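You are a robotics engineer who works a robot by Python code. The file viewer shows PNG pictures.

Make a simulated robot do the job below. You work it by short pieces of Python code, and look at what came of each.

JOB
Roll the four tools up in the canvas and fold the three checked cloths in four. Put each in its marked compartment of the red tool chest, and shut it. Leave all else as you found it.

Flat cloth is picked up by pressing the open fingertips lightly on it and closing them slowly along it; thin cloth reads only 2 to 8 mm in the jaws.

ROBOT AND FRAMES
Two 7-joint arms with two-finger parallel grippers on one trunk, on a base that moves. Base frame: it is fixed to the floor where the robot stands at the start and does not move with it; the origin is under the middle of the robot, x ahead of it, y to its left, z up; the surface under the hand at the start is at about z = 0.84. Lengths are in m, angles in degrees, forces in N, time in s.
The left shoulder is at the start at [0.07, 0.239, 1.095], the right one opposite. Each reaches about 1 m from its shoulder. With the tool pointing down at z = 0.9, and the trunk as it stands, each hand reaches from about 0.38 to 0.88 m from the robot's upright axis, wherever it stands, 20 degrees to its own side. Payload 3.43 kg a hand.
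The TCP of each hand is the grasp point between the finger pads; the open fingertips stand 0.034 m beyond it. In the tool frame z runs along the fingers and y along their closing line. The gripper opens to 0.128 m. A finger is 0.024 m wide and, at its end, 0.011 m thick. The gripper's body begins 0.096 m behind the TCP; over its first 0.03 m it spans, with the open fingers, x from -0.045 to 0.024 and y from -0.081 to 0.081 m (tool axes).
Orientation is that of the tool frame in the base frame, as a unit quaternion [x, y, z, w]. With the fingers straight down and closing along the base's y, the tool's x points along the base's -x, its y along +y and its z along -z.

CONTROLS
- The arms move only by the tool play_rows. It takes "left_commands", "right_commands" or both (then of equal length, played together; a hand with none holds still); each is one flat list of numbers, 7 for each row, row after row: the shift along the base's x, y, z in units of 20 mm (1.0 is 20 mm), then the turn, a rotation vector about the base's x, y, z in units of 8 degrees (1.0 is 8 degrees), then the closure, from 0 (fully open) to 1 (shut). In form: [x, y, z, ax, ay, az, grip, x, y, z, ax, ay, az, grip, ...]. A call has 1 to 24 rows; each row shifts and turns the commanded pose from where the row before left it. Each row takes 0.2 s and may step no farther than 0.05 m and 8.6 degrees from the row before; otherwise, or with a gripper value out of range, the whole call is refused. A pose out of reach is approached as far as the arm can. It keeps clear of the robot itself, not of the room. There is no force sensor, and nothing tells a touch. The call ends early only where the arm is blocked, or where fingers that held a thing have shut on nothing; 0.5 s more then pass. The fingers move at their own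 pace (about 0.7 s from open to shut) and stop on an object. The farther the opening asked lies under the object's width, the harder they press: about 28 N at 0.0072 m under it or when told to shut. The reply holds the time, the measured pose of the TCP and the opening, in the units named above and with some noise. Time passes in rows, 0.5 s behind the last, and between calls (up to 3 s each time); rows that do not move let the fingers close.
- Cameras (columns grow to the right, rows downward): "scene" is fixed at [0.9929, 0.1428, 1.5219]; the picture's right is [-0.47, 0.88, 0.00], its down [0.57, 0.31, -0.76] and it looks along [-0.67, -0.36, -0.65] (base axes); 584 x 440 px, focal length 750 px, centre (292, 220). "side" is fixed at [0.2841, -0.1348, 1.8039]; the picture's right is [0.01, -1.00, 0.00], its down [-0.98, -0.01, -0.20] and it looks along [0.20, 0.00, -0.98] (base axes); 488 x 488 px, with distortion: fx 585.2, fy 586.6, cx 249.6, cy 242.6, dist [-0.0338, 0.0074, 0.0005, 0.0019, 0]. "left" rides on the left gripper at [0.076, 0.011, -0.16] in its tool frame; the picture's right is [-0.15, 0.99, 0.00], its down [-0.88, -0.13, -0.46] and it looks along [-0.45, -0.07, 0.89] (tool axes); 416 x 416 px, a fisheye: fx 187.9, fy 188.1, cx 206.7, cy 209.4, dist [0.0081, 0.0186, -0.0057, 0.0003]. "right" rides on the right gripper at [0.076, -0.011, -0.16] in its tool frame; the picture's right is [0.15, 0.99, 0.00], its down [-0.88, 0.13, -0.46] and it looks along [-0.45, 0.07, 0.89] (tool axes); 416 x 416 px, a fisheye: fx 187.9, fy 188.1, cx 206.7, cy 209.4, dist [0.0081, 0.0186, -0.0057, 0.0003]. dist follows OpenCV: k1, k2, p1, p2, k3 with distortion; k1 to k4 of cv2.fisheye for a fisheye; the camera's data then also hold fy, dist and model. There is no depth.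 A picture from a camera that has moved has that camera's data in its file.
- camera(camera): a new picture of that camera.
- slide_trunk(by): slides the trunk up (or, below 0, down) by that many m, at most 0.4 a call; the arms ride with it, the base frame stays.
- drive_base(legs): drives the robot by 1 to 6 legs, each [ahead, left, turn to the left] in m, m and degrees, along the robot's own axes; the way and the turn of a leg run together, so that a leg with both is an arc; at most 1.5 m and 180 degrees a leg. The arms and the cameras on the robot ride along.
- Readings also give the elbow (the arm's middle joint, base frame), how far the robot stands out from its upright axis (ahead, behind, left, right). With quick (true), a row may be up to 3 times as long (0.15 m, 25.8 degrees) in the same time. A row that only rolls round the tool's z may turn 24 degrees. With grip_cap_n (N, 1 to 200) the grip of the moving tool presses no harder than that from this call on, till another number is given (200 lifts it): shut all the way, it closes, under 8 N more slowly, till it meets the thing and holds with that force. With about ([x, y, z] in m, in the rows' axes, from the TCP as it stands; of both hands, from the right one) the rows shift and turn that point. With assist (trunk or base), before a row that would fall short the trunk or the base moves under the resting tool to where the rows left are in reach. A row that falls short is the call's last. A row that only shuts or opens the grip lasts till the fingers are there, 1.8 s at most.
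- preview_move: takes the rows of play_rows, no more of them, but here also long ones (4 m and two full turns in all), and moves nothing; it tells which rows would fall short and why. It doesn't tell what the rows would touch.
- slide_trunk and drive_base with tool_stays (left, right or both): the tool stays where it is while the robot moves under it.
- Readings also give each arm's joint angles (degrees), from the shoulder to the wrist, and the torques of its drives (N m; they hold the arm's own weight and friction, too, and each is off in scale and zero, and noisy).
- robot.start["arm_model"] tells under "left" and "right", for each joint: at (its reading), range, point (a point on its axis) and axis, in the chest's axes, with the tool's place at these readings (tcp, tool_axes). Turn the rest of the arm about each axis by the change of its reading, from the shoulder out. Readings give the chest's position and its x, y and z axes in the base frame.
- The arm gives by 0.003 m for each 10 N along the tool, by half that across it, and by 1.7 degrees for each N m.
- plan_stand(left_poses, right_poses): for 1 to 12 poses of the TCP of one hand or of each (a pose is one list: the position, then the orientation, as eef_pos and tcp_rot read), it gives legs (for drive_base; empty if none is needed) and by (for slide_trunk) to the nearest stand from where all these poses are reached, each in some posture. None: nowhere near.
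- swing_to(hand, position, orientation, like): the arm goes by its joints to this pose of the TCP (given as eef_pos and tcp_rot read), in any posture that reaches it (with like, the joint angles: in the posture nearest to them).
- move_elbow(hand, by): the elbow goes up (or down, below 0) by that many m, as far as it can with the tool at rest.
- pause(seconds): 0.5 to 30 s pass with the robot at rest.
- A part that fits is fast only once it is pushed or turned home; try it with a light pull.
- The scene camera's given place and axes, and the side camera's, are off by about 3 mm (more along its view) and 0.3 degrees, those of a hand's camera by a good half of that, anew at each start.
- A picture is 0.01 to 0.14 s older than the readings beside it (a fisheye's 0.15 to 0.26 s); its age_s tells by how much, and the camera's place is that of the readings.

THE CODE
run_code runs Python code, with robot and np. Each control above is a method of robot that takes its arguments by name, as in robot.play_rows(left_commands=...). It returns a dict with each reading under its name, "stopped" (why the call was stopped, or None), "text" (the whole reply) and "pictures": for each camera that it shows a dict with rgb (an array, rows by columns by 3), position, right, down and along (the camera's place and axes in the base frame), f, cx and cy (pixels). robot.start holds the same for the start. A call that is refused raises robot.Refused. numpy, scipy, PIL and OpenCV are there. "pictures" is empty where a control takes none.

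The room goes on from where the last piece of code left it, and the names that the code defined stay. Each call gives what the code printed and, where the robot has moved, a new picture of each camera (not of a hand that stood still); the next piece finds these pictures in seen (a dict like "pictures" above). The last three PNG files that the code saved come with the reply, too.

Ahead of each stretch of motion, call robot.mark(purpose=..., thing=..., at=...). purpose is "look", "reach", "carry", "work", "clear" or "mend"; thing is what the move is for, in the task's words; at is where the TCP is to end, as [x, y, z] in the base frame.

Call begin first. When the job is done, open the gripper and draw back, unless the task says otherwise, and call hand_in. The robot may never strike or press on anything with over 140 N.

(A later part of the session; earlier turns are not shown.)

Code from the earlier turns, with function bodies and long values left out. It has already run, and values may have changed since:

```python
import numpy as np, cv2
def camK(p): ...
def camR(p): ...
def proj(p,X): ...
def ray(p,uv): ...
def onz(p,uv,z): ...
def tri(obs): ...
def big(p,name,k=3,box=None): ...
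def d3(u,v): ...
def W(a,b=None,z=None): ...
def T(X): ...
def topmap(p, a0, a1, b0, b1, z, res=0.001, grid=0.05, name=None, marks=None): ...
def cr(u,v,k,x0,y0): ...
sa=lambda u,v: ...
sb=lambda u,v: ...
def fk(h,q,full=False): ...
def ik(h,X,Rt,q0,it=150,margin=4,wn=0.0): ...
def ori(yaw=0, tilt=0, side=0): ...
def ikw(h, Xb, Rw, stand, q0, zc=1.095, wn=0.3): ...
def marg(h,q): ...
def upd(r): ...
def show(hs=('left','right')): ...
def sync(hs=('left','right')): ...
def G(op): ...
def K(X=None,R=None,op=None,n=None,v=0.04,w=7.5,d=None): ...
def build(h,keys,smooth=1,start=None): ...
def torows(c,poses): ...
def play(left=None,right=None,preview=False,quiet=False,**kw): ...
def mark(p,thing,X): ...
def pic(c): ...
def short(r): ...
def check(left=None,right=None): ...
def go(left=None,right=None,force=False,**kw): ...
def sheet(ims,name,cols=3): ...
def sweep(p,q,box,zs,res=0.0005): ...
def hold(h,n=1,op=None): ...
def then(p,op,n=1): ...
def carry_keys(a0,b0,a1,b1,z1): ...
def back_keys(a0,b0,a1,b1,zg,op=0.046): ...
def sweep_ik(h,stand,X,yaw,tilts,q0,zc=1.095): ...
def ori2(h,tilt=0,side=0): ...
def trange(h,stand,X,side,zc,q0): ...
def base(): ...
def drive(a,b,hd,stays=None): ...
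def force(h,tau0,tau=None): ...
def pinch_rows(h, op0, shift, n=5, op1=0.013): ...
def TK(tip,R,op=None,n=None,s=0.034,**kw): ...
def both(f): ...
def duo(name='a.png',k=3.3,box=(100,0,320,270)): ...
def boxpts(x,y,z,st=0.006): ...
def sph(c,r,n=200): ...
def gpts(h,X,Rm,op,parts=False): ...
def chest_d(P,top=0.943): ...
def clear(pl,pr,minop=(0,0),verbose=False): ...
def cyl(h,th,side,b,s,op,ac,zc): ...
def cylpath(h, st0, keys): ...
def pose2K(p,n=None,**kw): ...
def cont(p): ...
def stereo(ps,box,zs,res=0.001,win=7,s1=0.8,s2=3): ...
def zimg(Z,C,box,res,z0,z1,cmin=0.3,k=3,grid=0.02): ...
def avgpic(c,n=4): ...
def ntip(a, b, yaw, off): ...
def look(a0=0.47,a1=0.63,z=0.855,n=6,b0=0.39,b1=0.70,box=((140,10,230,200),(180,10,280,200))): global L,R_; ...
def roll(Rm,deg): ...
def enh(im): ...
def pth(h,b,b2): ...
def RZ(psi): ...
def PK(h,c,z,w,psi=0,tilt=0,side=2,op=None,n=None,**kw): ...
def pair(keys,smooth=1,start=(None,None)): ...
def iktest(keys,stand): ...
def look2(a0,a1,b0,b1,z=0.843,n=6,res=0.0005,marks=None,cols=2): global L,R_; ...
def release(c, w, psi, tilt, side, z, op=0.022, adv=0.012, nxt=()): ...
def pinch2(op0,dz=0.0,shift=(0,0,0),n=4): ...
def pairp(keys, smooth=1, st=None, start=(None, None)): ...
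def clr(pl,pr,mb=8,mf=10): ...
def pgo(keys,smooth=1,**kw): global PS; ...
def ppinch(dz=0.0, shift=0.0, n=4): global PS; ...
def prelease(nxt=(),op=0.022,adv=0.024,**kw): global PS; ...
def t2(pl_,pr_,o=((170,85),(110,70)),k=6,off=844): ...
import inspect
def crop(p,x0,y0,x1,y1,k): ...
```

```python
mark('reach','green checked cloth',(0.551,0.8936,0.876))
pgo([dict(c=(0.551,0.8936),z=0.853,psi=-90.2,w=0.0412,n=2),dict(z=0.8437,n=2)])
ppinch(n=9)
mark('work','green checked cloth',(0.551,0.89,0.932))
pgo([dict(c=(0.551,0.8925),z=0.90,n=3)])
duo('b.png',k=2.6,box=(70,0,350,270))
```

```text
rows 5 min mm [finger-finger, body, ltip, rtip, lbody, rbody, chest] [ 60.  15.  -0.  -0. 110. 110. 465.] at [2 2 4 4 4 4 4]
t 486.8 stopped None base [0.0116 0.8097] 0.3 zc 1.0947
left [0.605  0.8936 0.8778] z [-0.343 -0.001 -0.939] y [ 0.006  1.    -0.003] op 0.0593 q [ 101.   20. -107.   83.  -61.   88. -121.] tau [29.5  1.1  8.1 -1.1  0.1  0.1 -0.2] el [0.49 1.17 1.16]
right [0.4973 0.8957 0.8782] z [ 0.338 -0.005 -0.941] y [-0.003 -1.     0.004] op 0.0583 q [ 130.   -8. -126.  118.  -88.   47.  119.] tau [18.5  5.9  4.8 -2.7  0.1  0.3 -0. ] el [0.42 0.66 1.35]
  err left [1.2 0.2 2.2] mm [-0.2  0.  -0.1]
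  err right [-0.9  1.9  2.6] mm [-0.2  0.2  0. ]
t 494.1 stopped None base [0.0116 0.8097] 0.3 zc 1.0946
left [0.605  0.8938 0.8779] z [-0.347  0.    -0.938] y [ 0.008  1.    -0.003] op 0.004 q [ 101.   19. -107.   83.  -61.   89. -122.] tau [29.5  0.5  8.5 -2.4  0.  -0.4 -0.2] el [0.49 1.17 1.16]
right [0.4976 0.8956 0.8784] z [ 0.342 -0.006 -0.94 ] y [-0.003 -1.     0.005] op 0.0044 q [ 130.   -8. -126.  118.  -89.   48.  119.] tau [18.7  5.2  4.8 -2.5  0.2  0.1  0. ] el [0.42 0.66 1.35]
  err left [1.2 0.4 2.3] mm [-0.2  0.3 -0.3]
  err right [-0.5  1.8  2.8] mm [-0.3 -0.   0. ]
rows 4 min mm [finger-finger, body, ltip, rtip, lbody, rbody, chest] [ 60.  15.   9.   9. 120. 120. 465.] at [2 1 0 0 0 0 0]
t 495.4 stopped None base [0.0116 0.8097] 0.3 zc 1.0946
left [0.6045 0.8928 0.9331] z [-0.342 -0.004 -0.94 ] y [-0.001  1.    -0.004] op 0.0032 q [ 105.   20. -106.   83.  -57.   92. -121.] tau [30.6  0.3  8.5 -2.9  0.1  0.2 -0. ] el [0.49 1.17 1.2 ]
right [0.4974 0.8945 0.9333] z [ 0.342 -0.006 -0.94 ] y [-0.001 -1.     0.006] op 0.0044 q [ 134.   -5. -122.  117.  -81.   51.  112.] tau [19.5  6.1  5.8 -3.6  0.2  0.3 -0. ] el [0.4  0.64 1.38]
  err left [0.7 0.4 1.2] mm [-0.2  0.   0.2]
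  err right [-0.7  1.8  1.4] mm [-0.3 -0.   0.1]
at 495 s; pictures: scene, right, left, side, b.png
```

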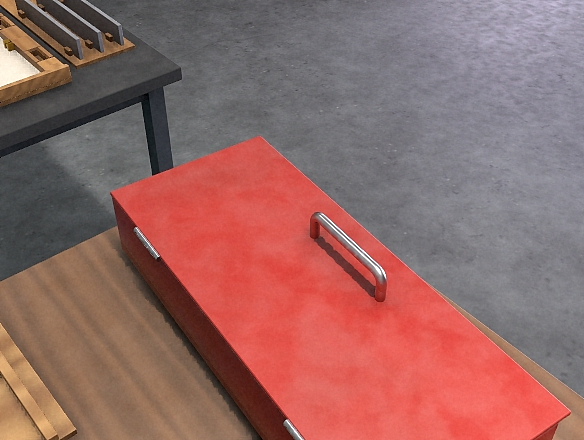

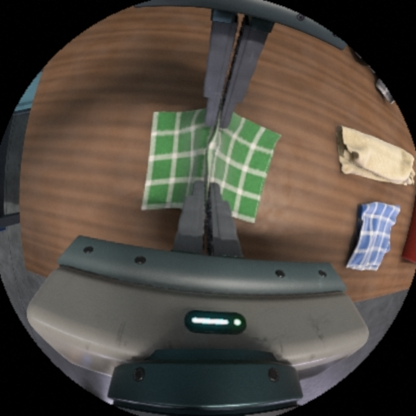

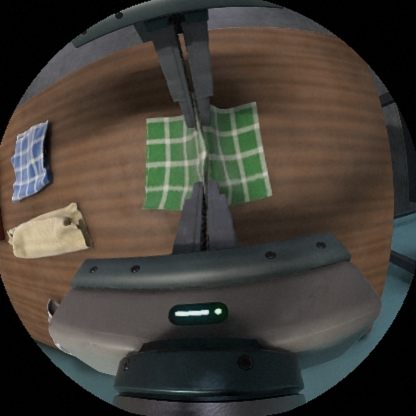

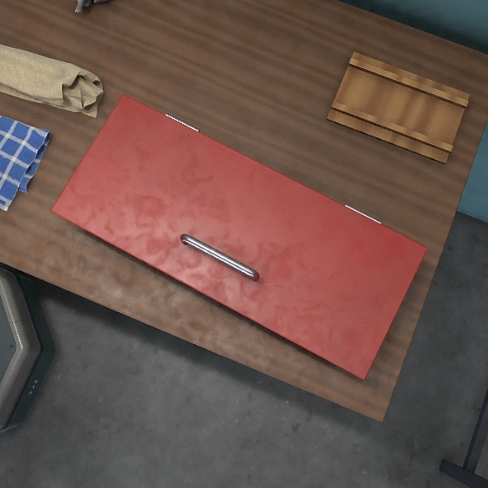

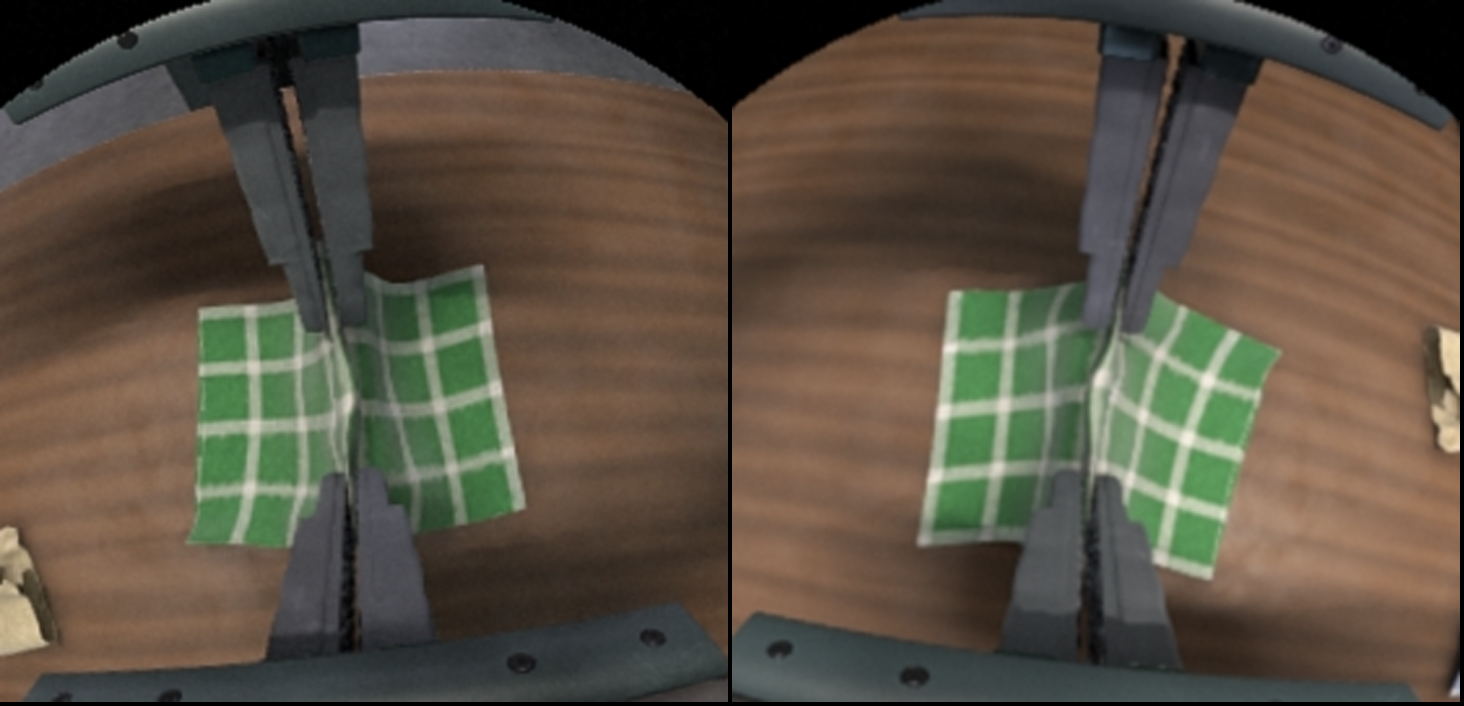

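```python
mark('work','green checked cloth',(0.54,0.755,0.89))
pgo([dict(c=(0.55,0.885),z=0.982,psi=-75,n=4),dict(c=(0.46,0.82),psi=-36,tilt=-7,n=6),dict(c=(0.37,0.76),psi=0,tilt=-14,n=6),dict(c=(0.365,0.755),n=2),dict(c=(0.385,0.755),z=0.962,tilt=-16,n=2),dict(c=(0.445,0.755),z=0.932,tilt=-20,n=3),dict(c=(0.525,0.755),z=0.866,tilt=-25,n=5),dict(c=(0.54,0.755),z=0.859,n=1)],cuts=[18,30])
duo('b.png')
look2(0.34,0.62,0.62,0.90,z=0.846)
```

```text
rows 30 min mm [finger-finger, body, ltip, rtip, lbody, rbody, chest] [ 60.  15.  11.  11.  90.  90. 263.] at [ 7  9 29 29 29 29 29]
t 503.4 stopped None base [0.0116 0.8097] 0.3 zc 1.0949
left [0.5543 0.8082 0.8896] z [-0.395 -0.344 -0.852] y [-0.908  0.002  0.42 ] op 0.0032 q [ 108.   19. -118.   92.  -38.   63.  -35.] tau [28.6  0.8  8.2 -3.   0.3 -0.2 -0. ] el [0.48 1.17 1.21]
right [0.5533 0.7039 0.8896] z [-0.395  0.341 -0.853] y [ 0.908  0.003 -0.419] op 0.0042 q [ 100.   35. -106.   97.  -51.   75.  -33.] tau [25.2 -1.7  9.4 -0.8  0.7  0.3  0. ] el [0.45 0.35 1.15]
  err left [0.8 0.4 1.6] mm [-0.2 -0.2 -0.1]
  err right [-0.2  1.8  1.6] mm [ 0.  -0.2  0.2]
at 503 s; pictures: scene, right, left, side, b.png, a.png
```

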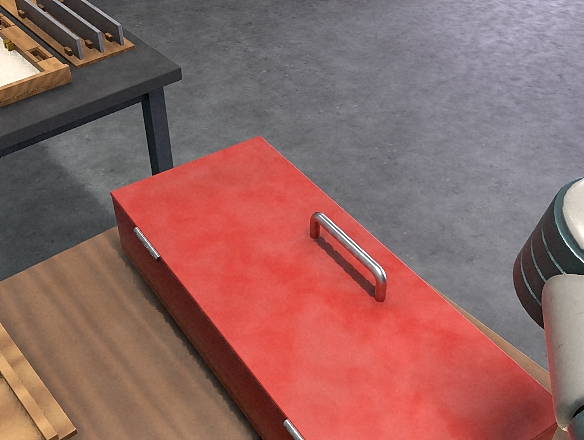

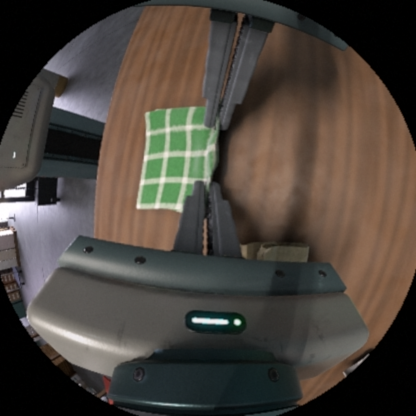

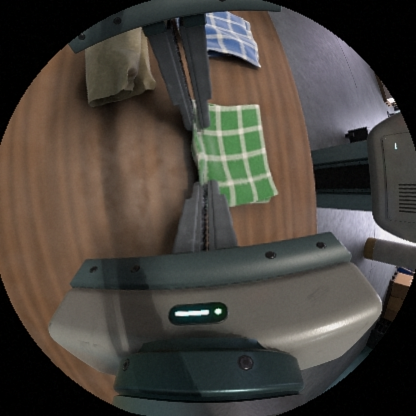

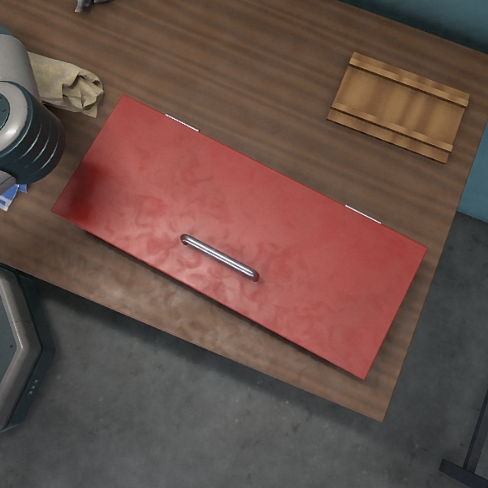

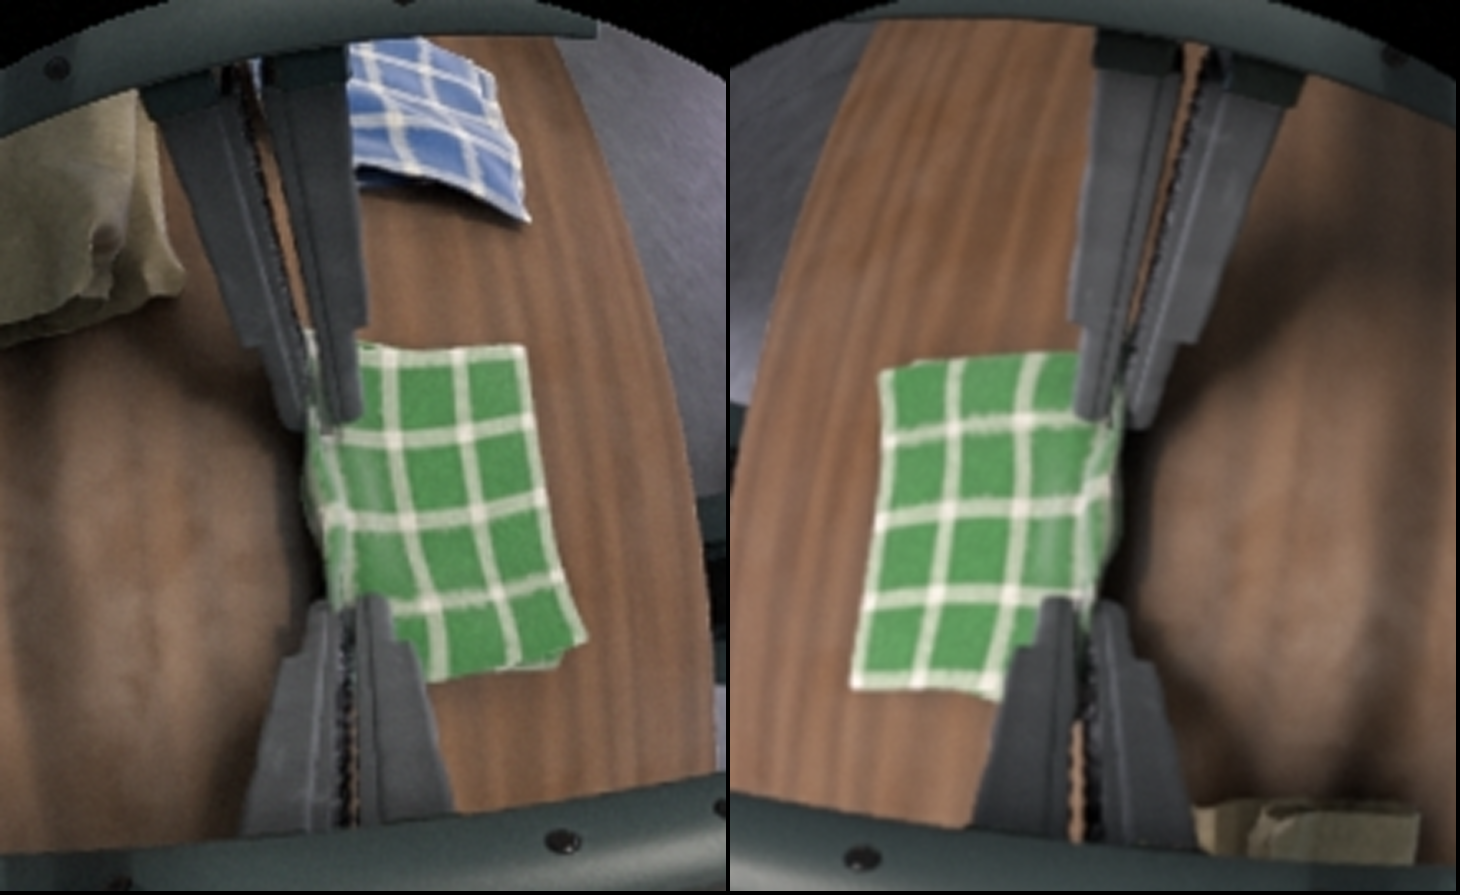

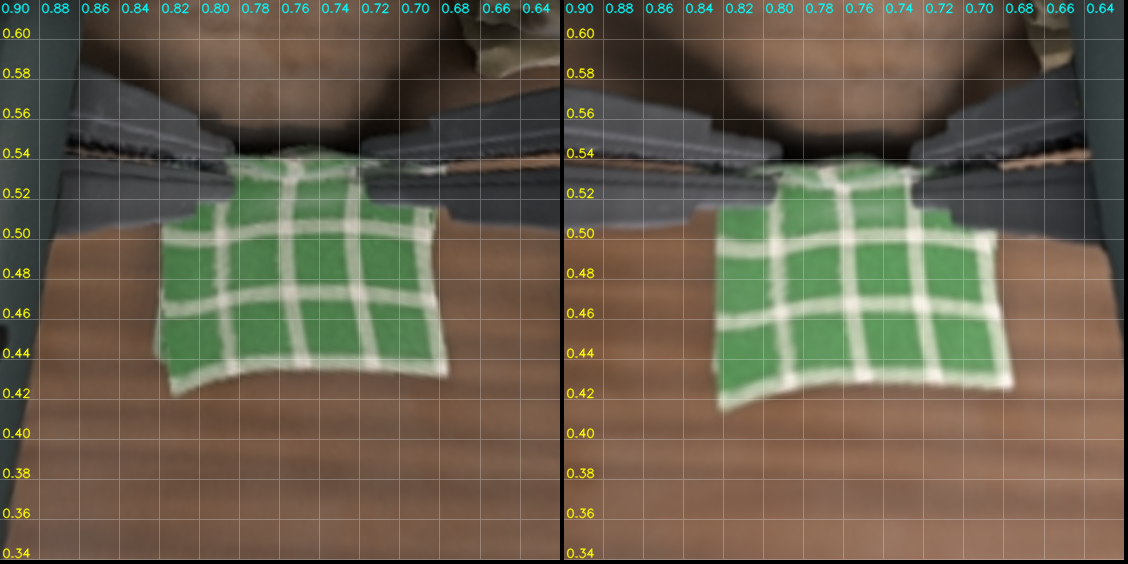

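```python
L=avgpic('left',16); S=avgpic('side',8)
sheet([crop(L,70,10,170,120,7),crop(L,190,0,290,110,7)],'a.png',2)
```

```text
at 503 s; pictures: a.png
```

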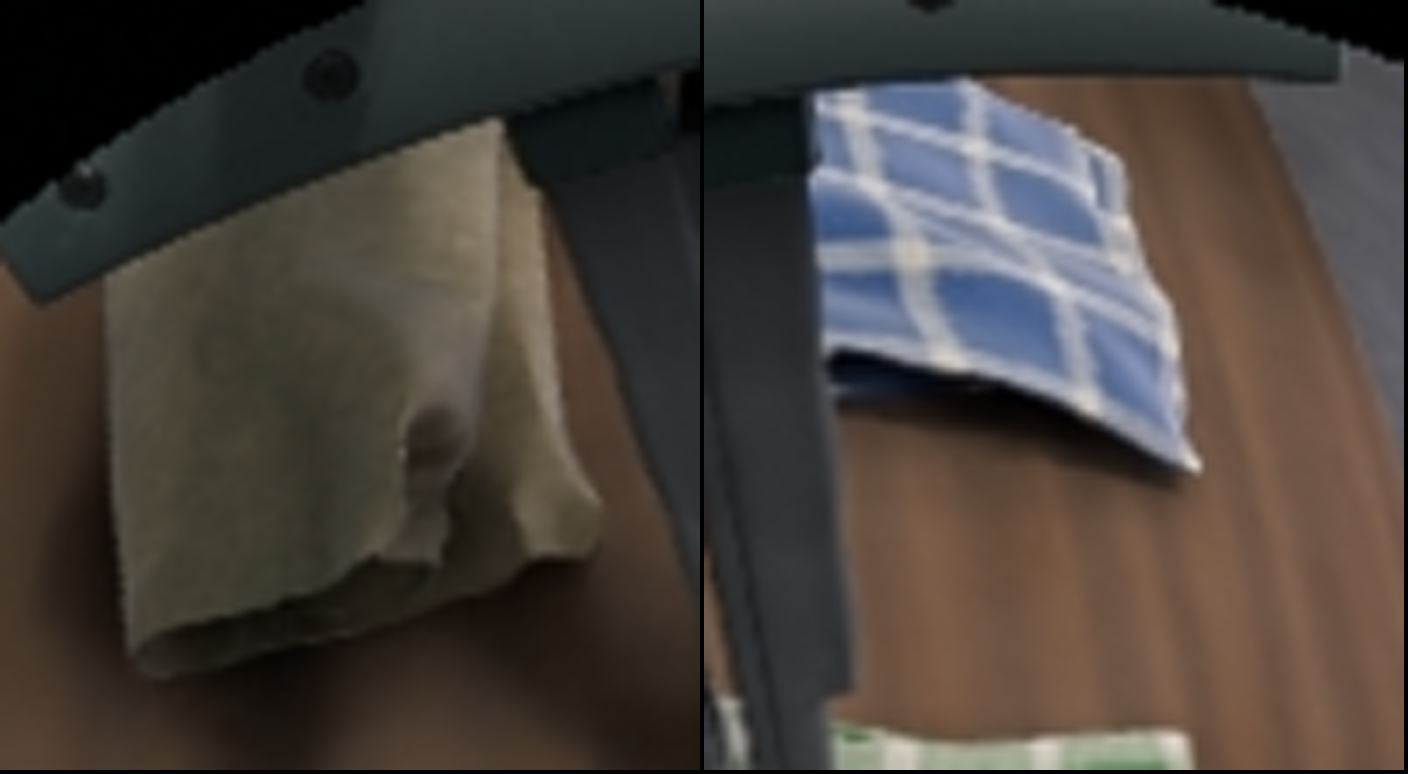

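```python
mark('reach','grey checked cloth',(0.77,0.56,0.97))
keys=[dict(c=(0.61,0.73),z=0.94,tilt=-15,w=0.06,op=0.035,n=2),dict(c=(0.77,0.56),z=0.945,tilt=14,w=0.09,side=14,op=0.04,n=7)]
prelease(keys)
L,R_=avgpic('left',12),avgpic('right',12)
sheet([L['rgb'],R_['rgb']],'b.png',2)
sheet([topmap(x,0.72,1.0,0.37,0.67,0.86,0.00045,0.02) for x in (L,R_)],'a.png',2)
```

```text
rows 16 min mm [finger-finger, body, ltip, rtip, lbody, rbody, chest] [ 60.  15.   6.   6.  90.  90. 135.] at [ 1  3  2  2  0  0 15]
t 512.2 stopped None base [0.0116 0.8097] 0.3 zc 1.0948
left [0.7632 0.658  0.9788] z [ 0.233 -0.241 -0.942] y [-0.971 -0.003 -0.24 ] op 0.0407 q [ 113.   -8. -120.   54.  -54.   60.  -38.] tau [31.7  4.9  5.9 -5.5 -0.1 -0.6  0. ] el [0.48 0.97 1.25]
right [0.7619 0.4624 0.9783] z [ 0.236  0.244 -0.941] y [0.97  0.004 0.244] op 0.0382 q [ 108.   47. -104.   75.  -72.   74.  -66.] tau [25.4 -4.3  9.  -0.8  0.2 -0.3  0. ] el [0.39 0.28 1.18]
  err left [ 1.2 -0.2  1.8] mm [0.  0.1 0.2]
  err right [-0.1  0.6  1.3] mm [ 0.1 -0.1  0.3]
at 512 s; pictures: scene, right, left, side, b.png, a.png
```

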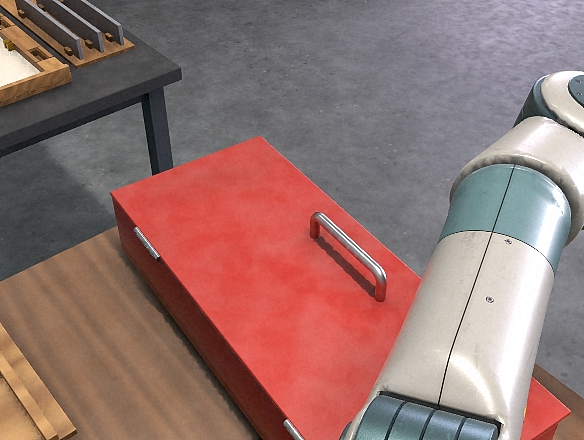

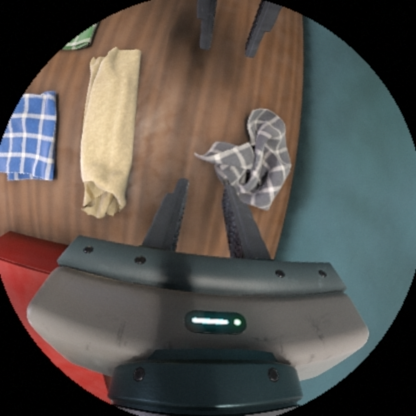

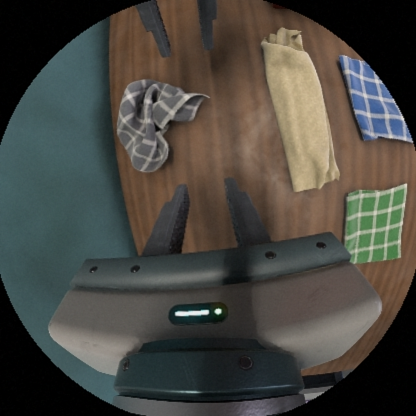

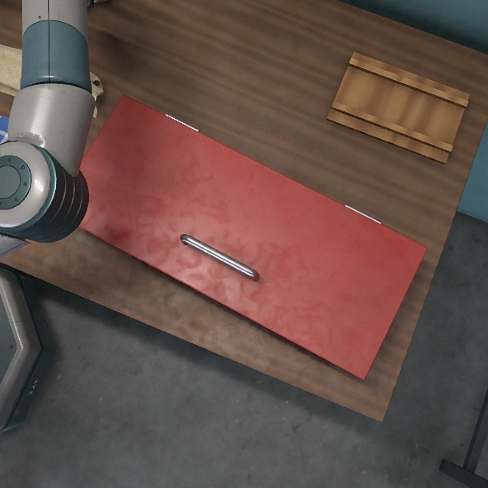

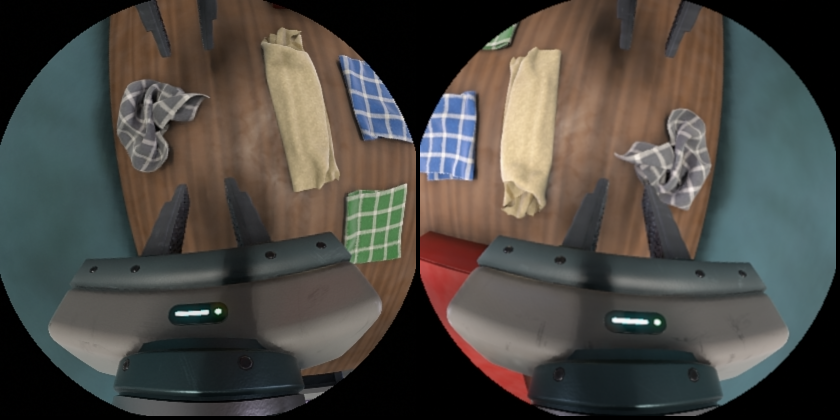

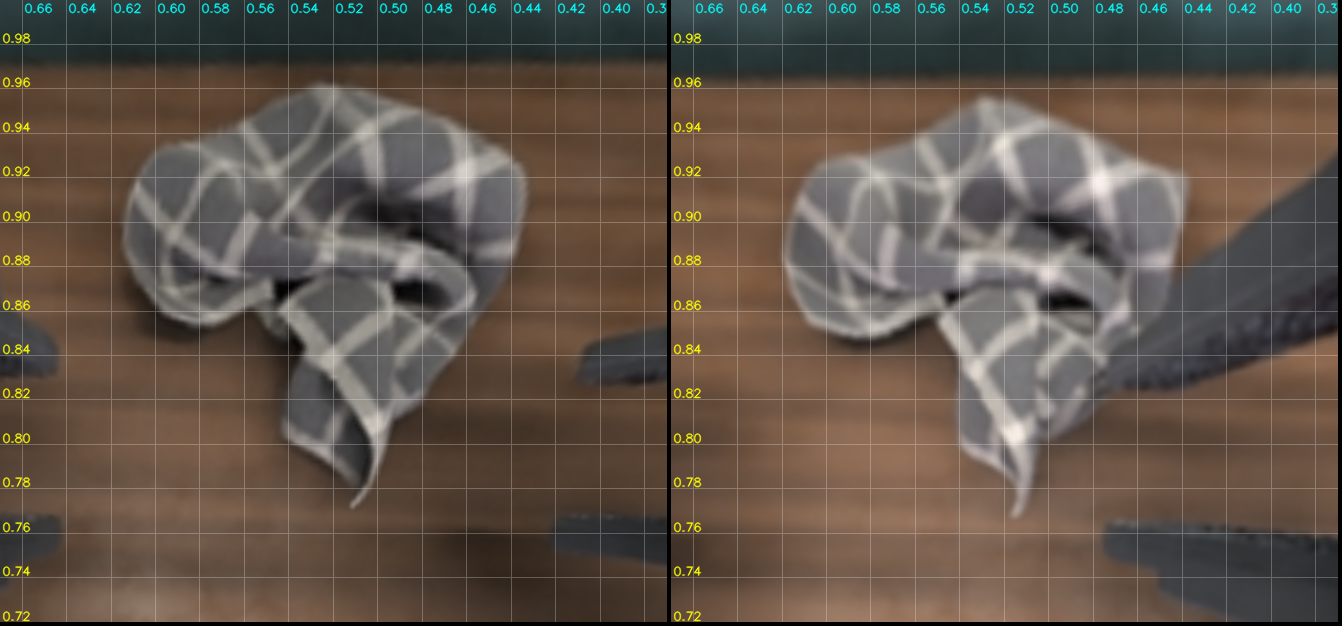

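```python
print(T(tri([L,R_],[(209,96),(194,154)])[0]) if True else '')
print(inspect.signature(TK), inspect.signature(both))
```

```text
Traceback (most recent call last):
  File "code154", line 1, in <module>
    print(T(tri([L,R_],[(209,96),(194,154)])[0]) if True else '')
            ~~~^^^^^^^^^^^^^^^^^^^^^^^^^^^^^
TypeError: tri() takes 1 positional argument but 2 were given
at 512 s; pictures: none, as the robot has not moved
```

```python
X,e=tri([(L,(209,96.5)),(R_,(194.5,154))]); print(T(X),e)
mark('reach','grey checked cloth',(0.783,0.514,0.915))
pr=build('right',[TK((0.775,0.505,0.925),ori(-135,5,3),0.048,6),TK((0.783,0.514,0.882),ori(-165,0,0),0.05,4)])
pl=build('left',[TK((0.72,0.86,0.97),ori2('left',6,12),0.04,6),TK((0.66,1.0,0.97),ori2('left',0,10),0.04,4)])
clr(pl,pr); go(pl,pr)
R2=avgpic('right',10)
sheet([crop(R2,110,30,310,250,3),topmap(R2,0.72,0.96,0.40,0.64,0.858,0.0004,0.02,marks=[(0.783,0.514)])],'a.png',2)
```

```text
[0.7688 0.5135 0.8676] [0.0016, 0.0016]
rows 11 min mm [finger-finger, body, ltip, rtip, lbody, rbody, chest] [169.  75.  97.  42. 207. 172. 141.] at [ 0  0  0 10  0 10  0]
t 515.1 stopped None base [0.0116 0.8097] 0.3 zc 1.0948
left [0.6606 1.0069 1.0051] z [ 0.003 -0.173 -0.985] y [-1.     0.002 -0.004] op 0.0407 q [ 124.   34. -123.   91.  -54.   71.  -46.] tau [26.  -3.2  8.2 -4.7  0.1 -0.2 -0.2] el [0.4  1.27 1.29]
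right [0.7826 0.5162 0.9177] z [ 0.    -0.006 -1.   ] y [ 0.261 -0.965  0.006] op 0.0511 q [ 106.   29. -115.   60.  -69.   82.   11.] tau [30.  -2.6  7.4 -2.5  0.1  0.1  0. ] el [0.46 0.4  1.19]
  err left [0.6 1.  1.6] mm [ 0.  -0.2 -0.1]
  err right [-0.4  2.2  1.7] mm [-0.4 -0.   0.1]
at 515 s; pictures: scene, right, left, side, a.png
```

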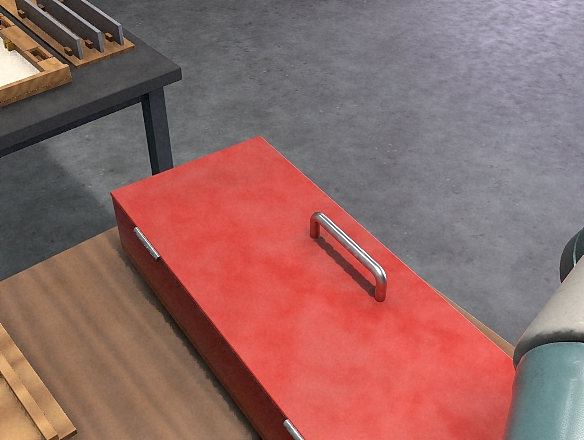

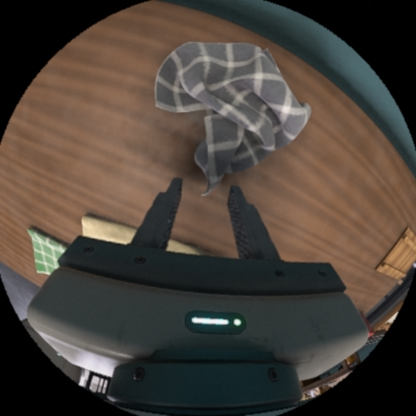

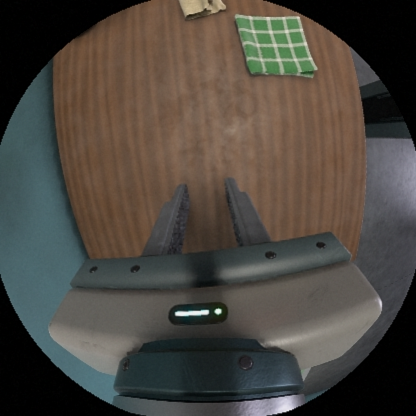

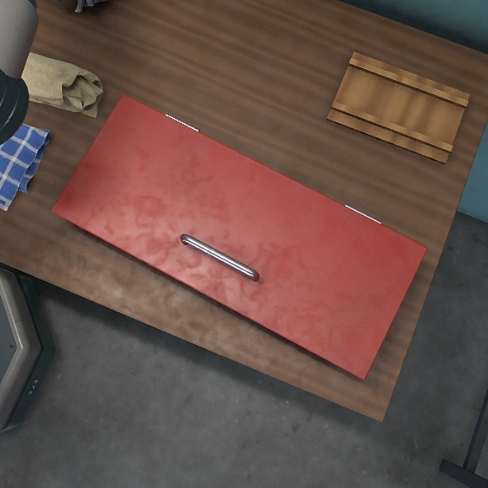

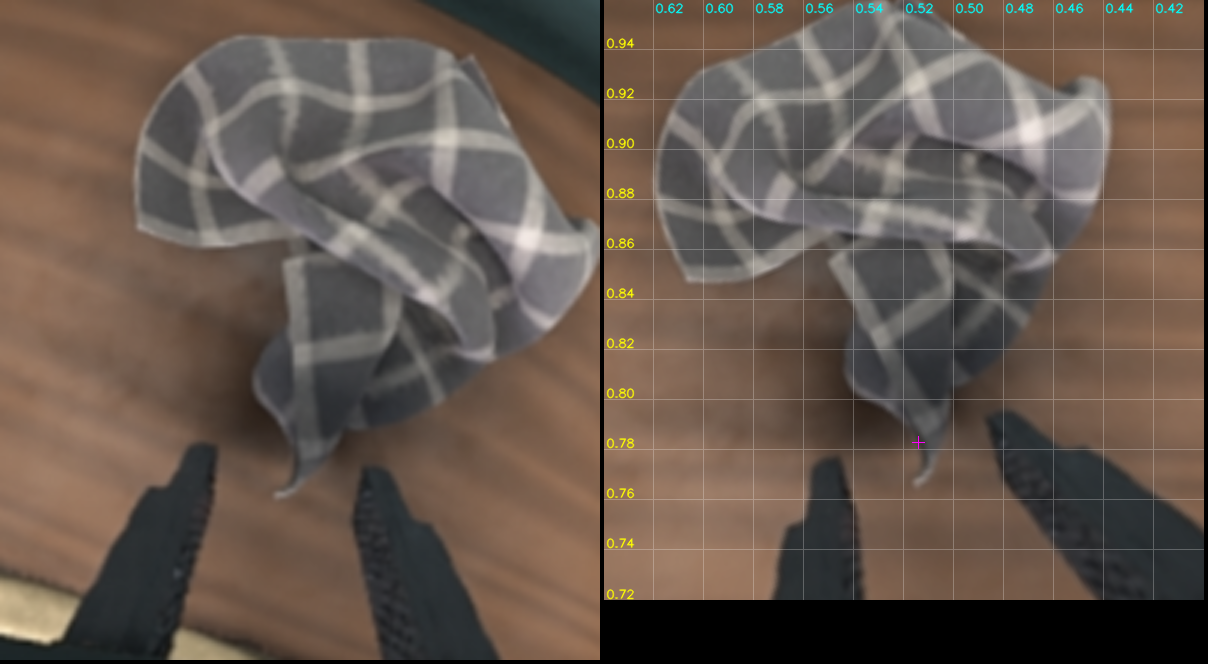

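```python
R2=avgpic('right',24)
def enh(im): 
    im=im.astype(np.float32); lo,hi=np.percentile(im,1),np.percentile(im,99.7); return (np.clip((im-lo)/(hi-lo),0,1)**0.8*255).astype(np.uint8)
def cropl(p,x0,y0,x1,y1,k): return enh(cv2.resize(p['rgb'][y0:y1,x0:x1],None,fx=k,fy=k,interpolation=cv2.INTER_LANCZOS4))
sheet([cropl(L,135,72,220,180,7),cropl(R_,188,100,273,208,7)],'a.png',2)
sheet([cropl(R2,145,50,285,205,6)],'b.png',1)
S=avgpic('side',10); sheet([cropl(S,40,0,120,30,12)],'c.png',1)
```

```text
at 515 s; pictures: a.png, b.png, c.png
```

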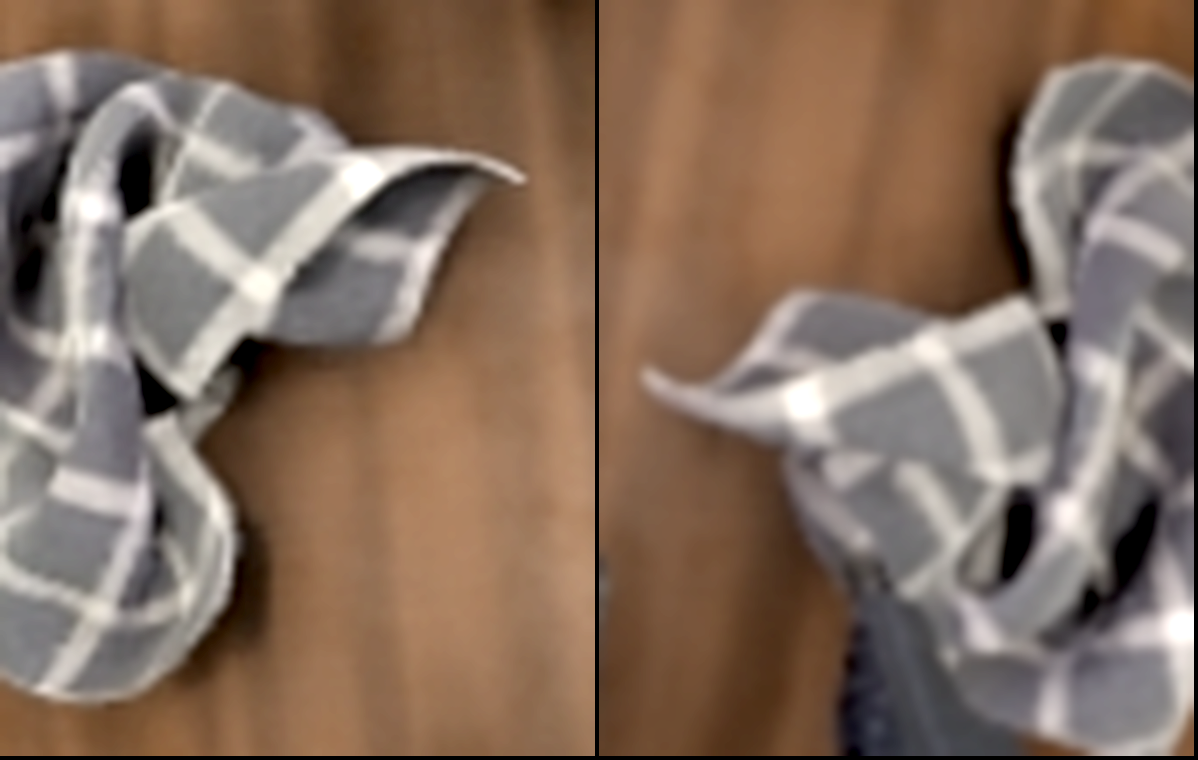

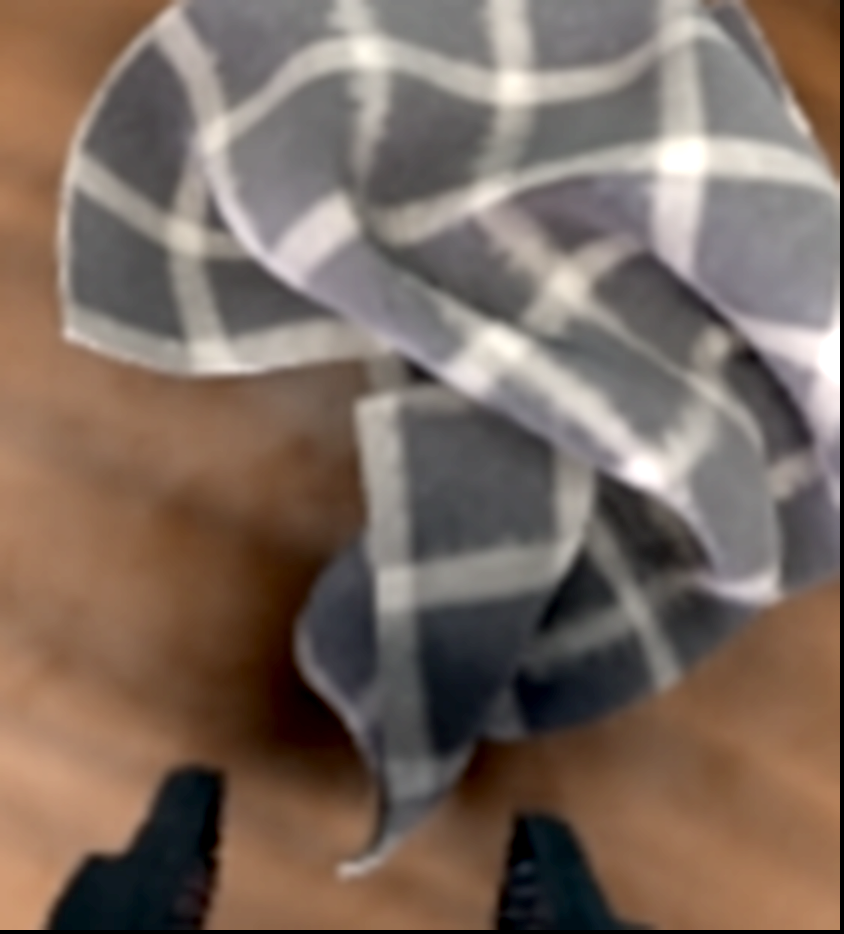

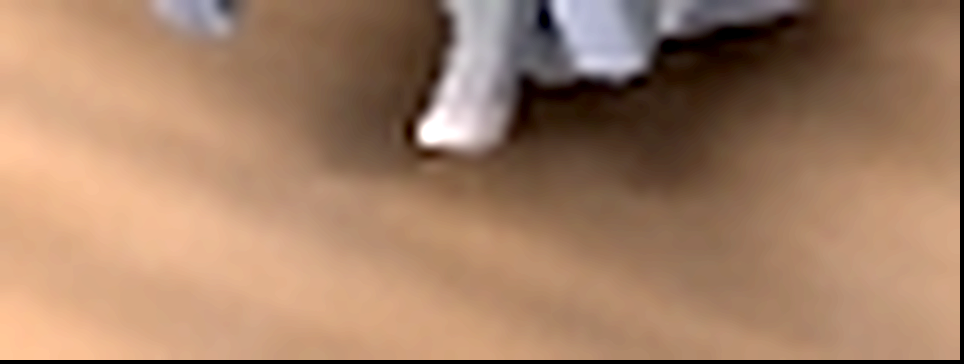

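```python
def t3(*o):
    X,e=tri(o); print(T(X).round(4),e)
t3((R2,(156.3,106)),(R_,(253,110.5)),(L,(158.6,167)))
t3((R2,(180,109)),(R_,(248.7,124.3)),(L,(166.7,146.3)))
t3((R2,(176,89.5)),(R_,(256,122)),(L,(161.5,158)))
t3((R2,(180,72)),(L,(149,159)))
t3((R2,(202,195)),(R_,(194.5,153.5)),(L,(209.5,97.5)))
t3((R2,(212.5,180)),(R_,(217,157)),(L,(186,96.5)))
t3((R2,(211,148)),(R_,(235,149.5)),(L,(171.5,112.5)))
box=(0.75,0.97,0.43,0.65)
Z,C=stereo([L,R_,R2],box,np.arange(0.838,0.90,0.0015),res=0.001,win=4)
sheet([zimg(Z,C,box,0.001,0.84,0.90,0.3,k=3),topmap(R2,*box,0.855,0.001/3,0.02)],'a.png',2)
```

```text
[0.852  0.6032 0.8825] [0.0057, 0.0075, 0.0129]
[0.8527 0.5785 0.8628] [0.0009, 0.0024, 0.0016]
[0.8743 0.5935 0.8464] [0.0005, 0.0017, 0.002]
[0.8916 0.5932 0.8652] [0.0008, 0.0008]
[0.769  0.5148 0.8649] [0.0008, 0.0015, 0.0015]
[0.798  0.5138 0.8874] [0.0017, 0.0022, 0.0023]
[0.8275 0.5298 0.88  ] [0.0006, 0.0024, 0.0022]
at 515 s; pictures: a.png
```

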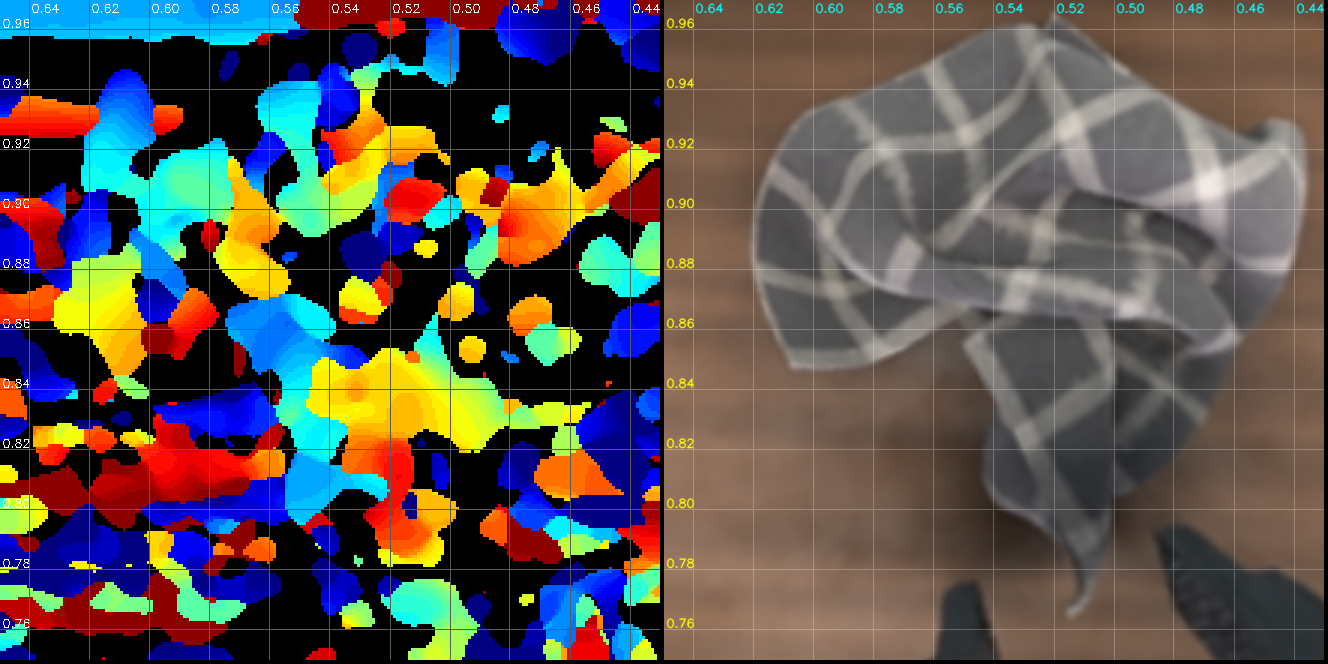

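```python
t3((R2,(156.3,106)),(R_,(253,110.5)))
print(proj(L,W(0.852,0.603,0.868)),proj(L,W(0.852,0.600,0.878)))
Rr=RZ(15)@ori(-180,35,0); Rl=RZ(-34)@ori2('left',42,0)
print(T(Rr.T).round(2),T(Rl.T).round(2))
tl=np.array([0.866,0.596,0.856]); zl=T(Rl[:,2])
pr=build('right',[TK((0.772,0.513,0.878),RZ(15)@ori(-180,30,0),0.036,5),TK((0.788,0.517,0.856),Rr,0.034,3)])
pl=build('left',[TK((0.76,0.75,0.945),RZ(-24)@ori2('left',30,3),0.034,7),TK(tl-0.06*zl,Rl,0.03,4),TK(tl,Rl,0.03,3)])
clear(pl,pr,verbose=True); print(check(pl,pr))
```

```text
[0.8479 0.6006 0.8763] [0.0, 0.0]
[168.7181 160.8613] [165.5714 159.1387]
[[ 0.79  0.21  0.57]
 [ 0.26 -0.97  0.  ]
 [ 0.55  0.15 -0.82]] [[-0.56 -0.83 -0.  ]
 [-0.62  0.42 -0.67]
 [ 0.55 -0.37 -0.74]]
[[423. 357. 125.  41. 247. 169. 186.]
 [386. 325. 118.  38. 239. 161. 171.]
 [350. 294. 113.  36. 228. 153. 156.]
 [315. 263. 107.  34. 217. 144. 142.]
 [280. 234. 102.  33. 206. 133. 127.]
 [245. 206.  97.  28. 195. 123. 118.]
 [209. 179.  93.  21. 184. 112. 115.]
 [177. 152.  85.  13. 169. 102. 111.]
 [146. 122.  73.   9. 151.  97. 109.]
 [117.  90.  61.   9. 133.  97. 109.]
 [ 92.  59.  49.   9. 115.  97. 109.]
 [ 74.  36.  36.   9.  99.  97. 109.]
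 [ 71.  26.  21.   9.  84.  97. 109.]
 [ 71.  16.   6.   9.  69.  97. 109.]
 [ 71.  11.  -1.   9.  62.  97. 109.]]
rows 15 min mm [finger-finger, body, ltip, rtip, lbody, rbody, chest] [ 71.  11.  -1.   9.  62.  97. 109.] at [13 14 14  8 14  8  8]
True
at 515 s; pictures: scene, side
```

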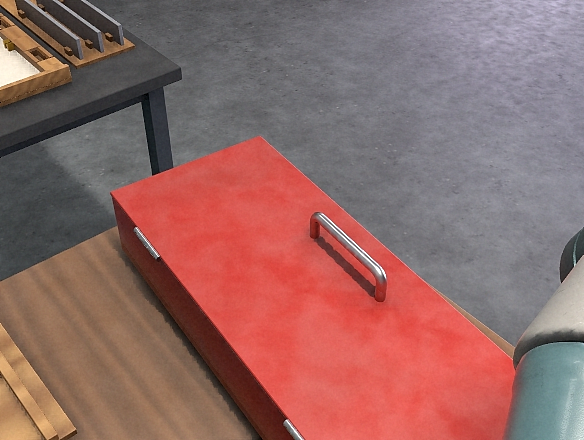

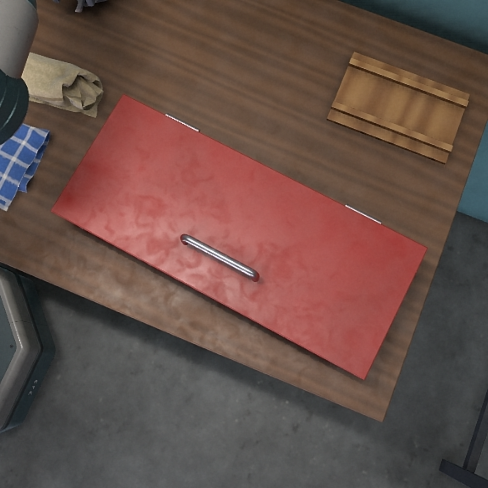

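```python
Rr=RZ(17)@ori(-180,35,8); Rl=RZ(-32)@ori2('left',39,5)
tl=np.array([0.862,0.597,0.857]); zl=T(Rl[:,2])
pr=build('right',[TK((0.774,0.512,0.879),RZ(17)@ori(-180,30,7),0.036,6),TK((0.788,0.517,0.856),Rr,0.034,4)])
pl=build('left',[TK((0.765,0.74,0.945),RZ(-24)@ori2('left',30,6),0.034,7),TK(tl-0.05*zl,Rl,0.028,4)])
pl2=build('left',[TK(tl,Rl,0.028,3)],start=cont(pl))
clr(pl+pl2,pr)
mark('reach','grey checked cloth',T(pr[-1][0]))
go(pl,pr)
L,R_=avgpic('left',12),avgpic('right',12)
sheet([cropl(L,130,90,290,240,4),cropl(R_,130,90,290,240,4)],'a.png',2)
```

```text
rows 16 min mm [finger-finger, body, ltip, rtip, lbody, rbody, chest] [72. 41.  0.  5. 68. 93. 94.] at [15 15 15 10 15 10 10]
t 517.9 stopped None base [0.0116 0.8097] 0.3 zc 1.095
left [0.8225 0.6311 0.923 ] z [ 0.489 -0.406 -0.772] y [-0.656  0.413 -0.632] op 0.0277 q [ 104.   -5. -117.   60.  -81.   37.  -56.] tau [32.2  3.1  6.8 -4.4 -0.2 -0.8 -0. ] el [0.5  0.99 1.19]
right [0.7699 0.5089 0.8856] z [ 0.513  0.274 -0.813] y [ 0.295 -0.946 -0.133] op 0.0333 q [ 105.   51. -115.   94.  -92.   42.   31.] tau [23.6 -4.5 10.3 -1.4  0.1 -0.4 -0. ] el [0.37 0.26 1.16]
  err left [ 1.3 -0.1  1. ] mm [ 0.1 -0.3 -0. ]
  err right [-0.5  1.3  2. ] mm [-0.4  0.   0.3]
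at 518 s; pictures: scene, right, left, side, a.png
```

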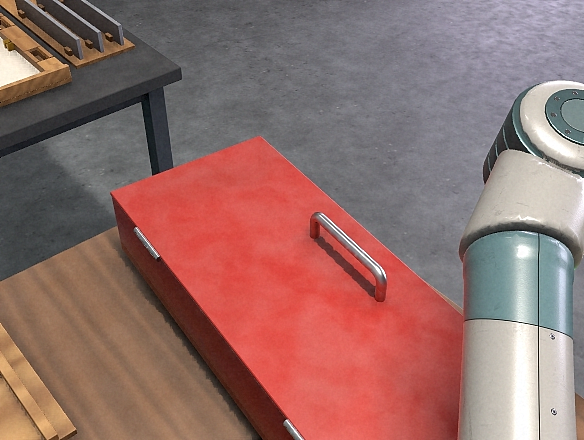

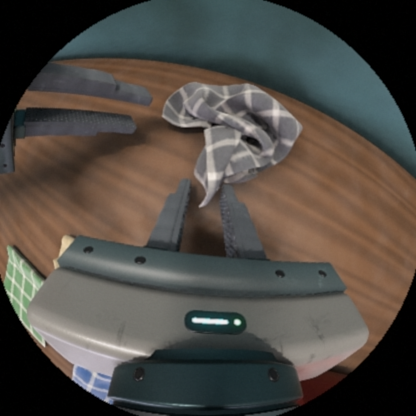

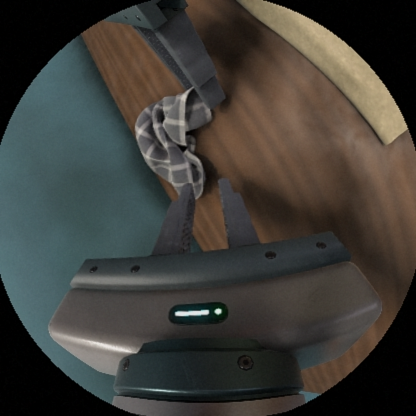

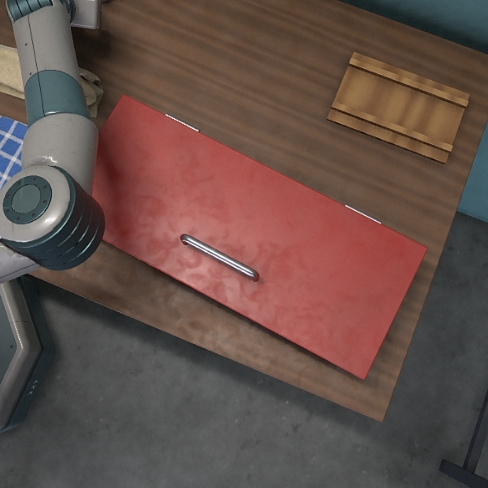

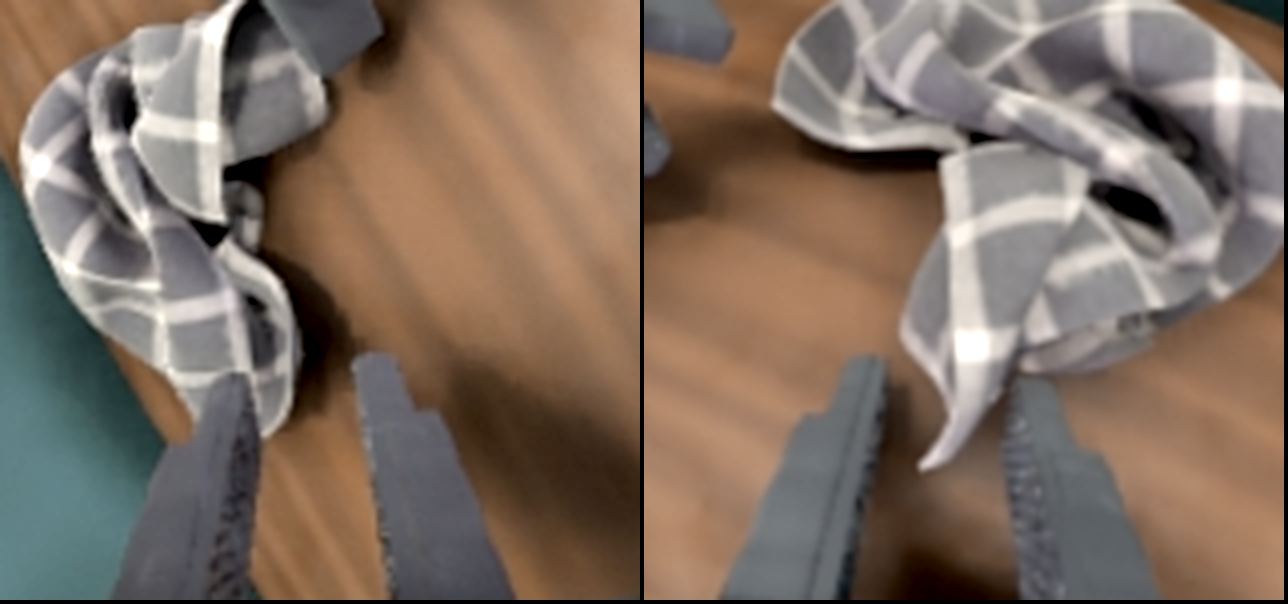

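```python
t3((R2,(156.3,106)),(R_,(162.3,116)))
X,e=tri([(R2,(156.3,106)),(R_,(162.3,116))]); print(proj(L,X))
t3((R2,(180,109)),(R_,(181,124)))
t3((R2,(176,89.5)),(R_,(181,116)))
t3((R2,(158,76)),(R_,(167.5,103)))
def overlay(p,pts,box,k,cols=None):
    im=cropl(p,*box,k).copy()
    for i,P in enumerate(pts):
        uv=(proj(p,W(np.array(P)))-np.array(box[:2])+.5)*k-.5
        c=(cols or [(255,0,0),(0,255,0),(0,0,255),(255,255,0)])[i%4]
        if uv.ndim==1: cv2.drawMarker(im,tuple(uv.round().astype(int)),c,cv2.MARKER_CROSS,14,1)
        else: cv2.polylines(im,[uv.round().astype(np.int32)],True,c,1)
    return im
def pads(tip,Rm,op,l=0.03):
    x,y,z=T(Rm.T); return [np.array([tip+s*op/2*y+u*0.012*x-v*z for u,v in ((1,0),(-1,0),(-1,l),(1,l))]) for s in (1,-1)]
P=pads(tl,Rl,0.028)+[T(X)]
sheet([overlay(L,P,(150,130,250,220),6),overlay(R_,P,(130,70,230,160),6)],'a.png',2)
```

```text
[0.8476 0.6004 0.8795] [0.0008, 0.0008]
[205.379  178.6166]
[0.8524 0.579  0.8656] [0.0018, 0.0018]
[0.8731 0.594  0.849 ] [0.0009, 0.0009]
[0.8803 0.6168 0.861 ] [0.0007, 0.0007]
at 518 s; pictures: a.png
```

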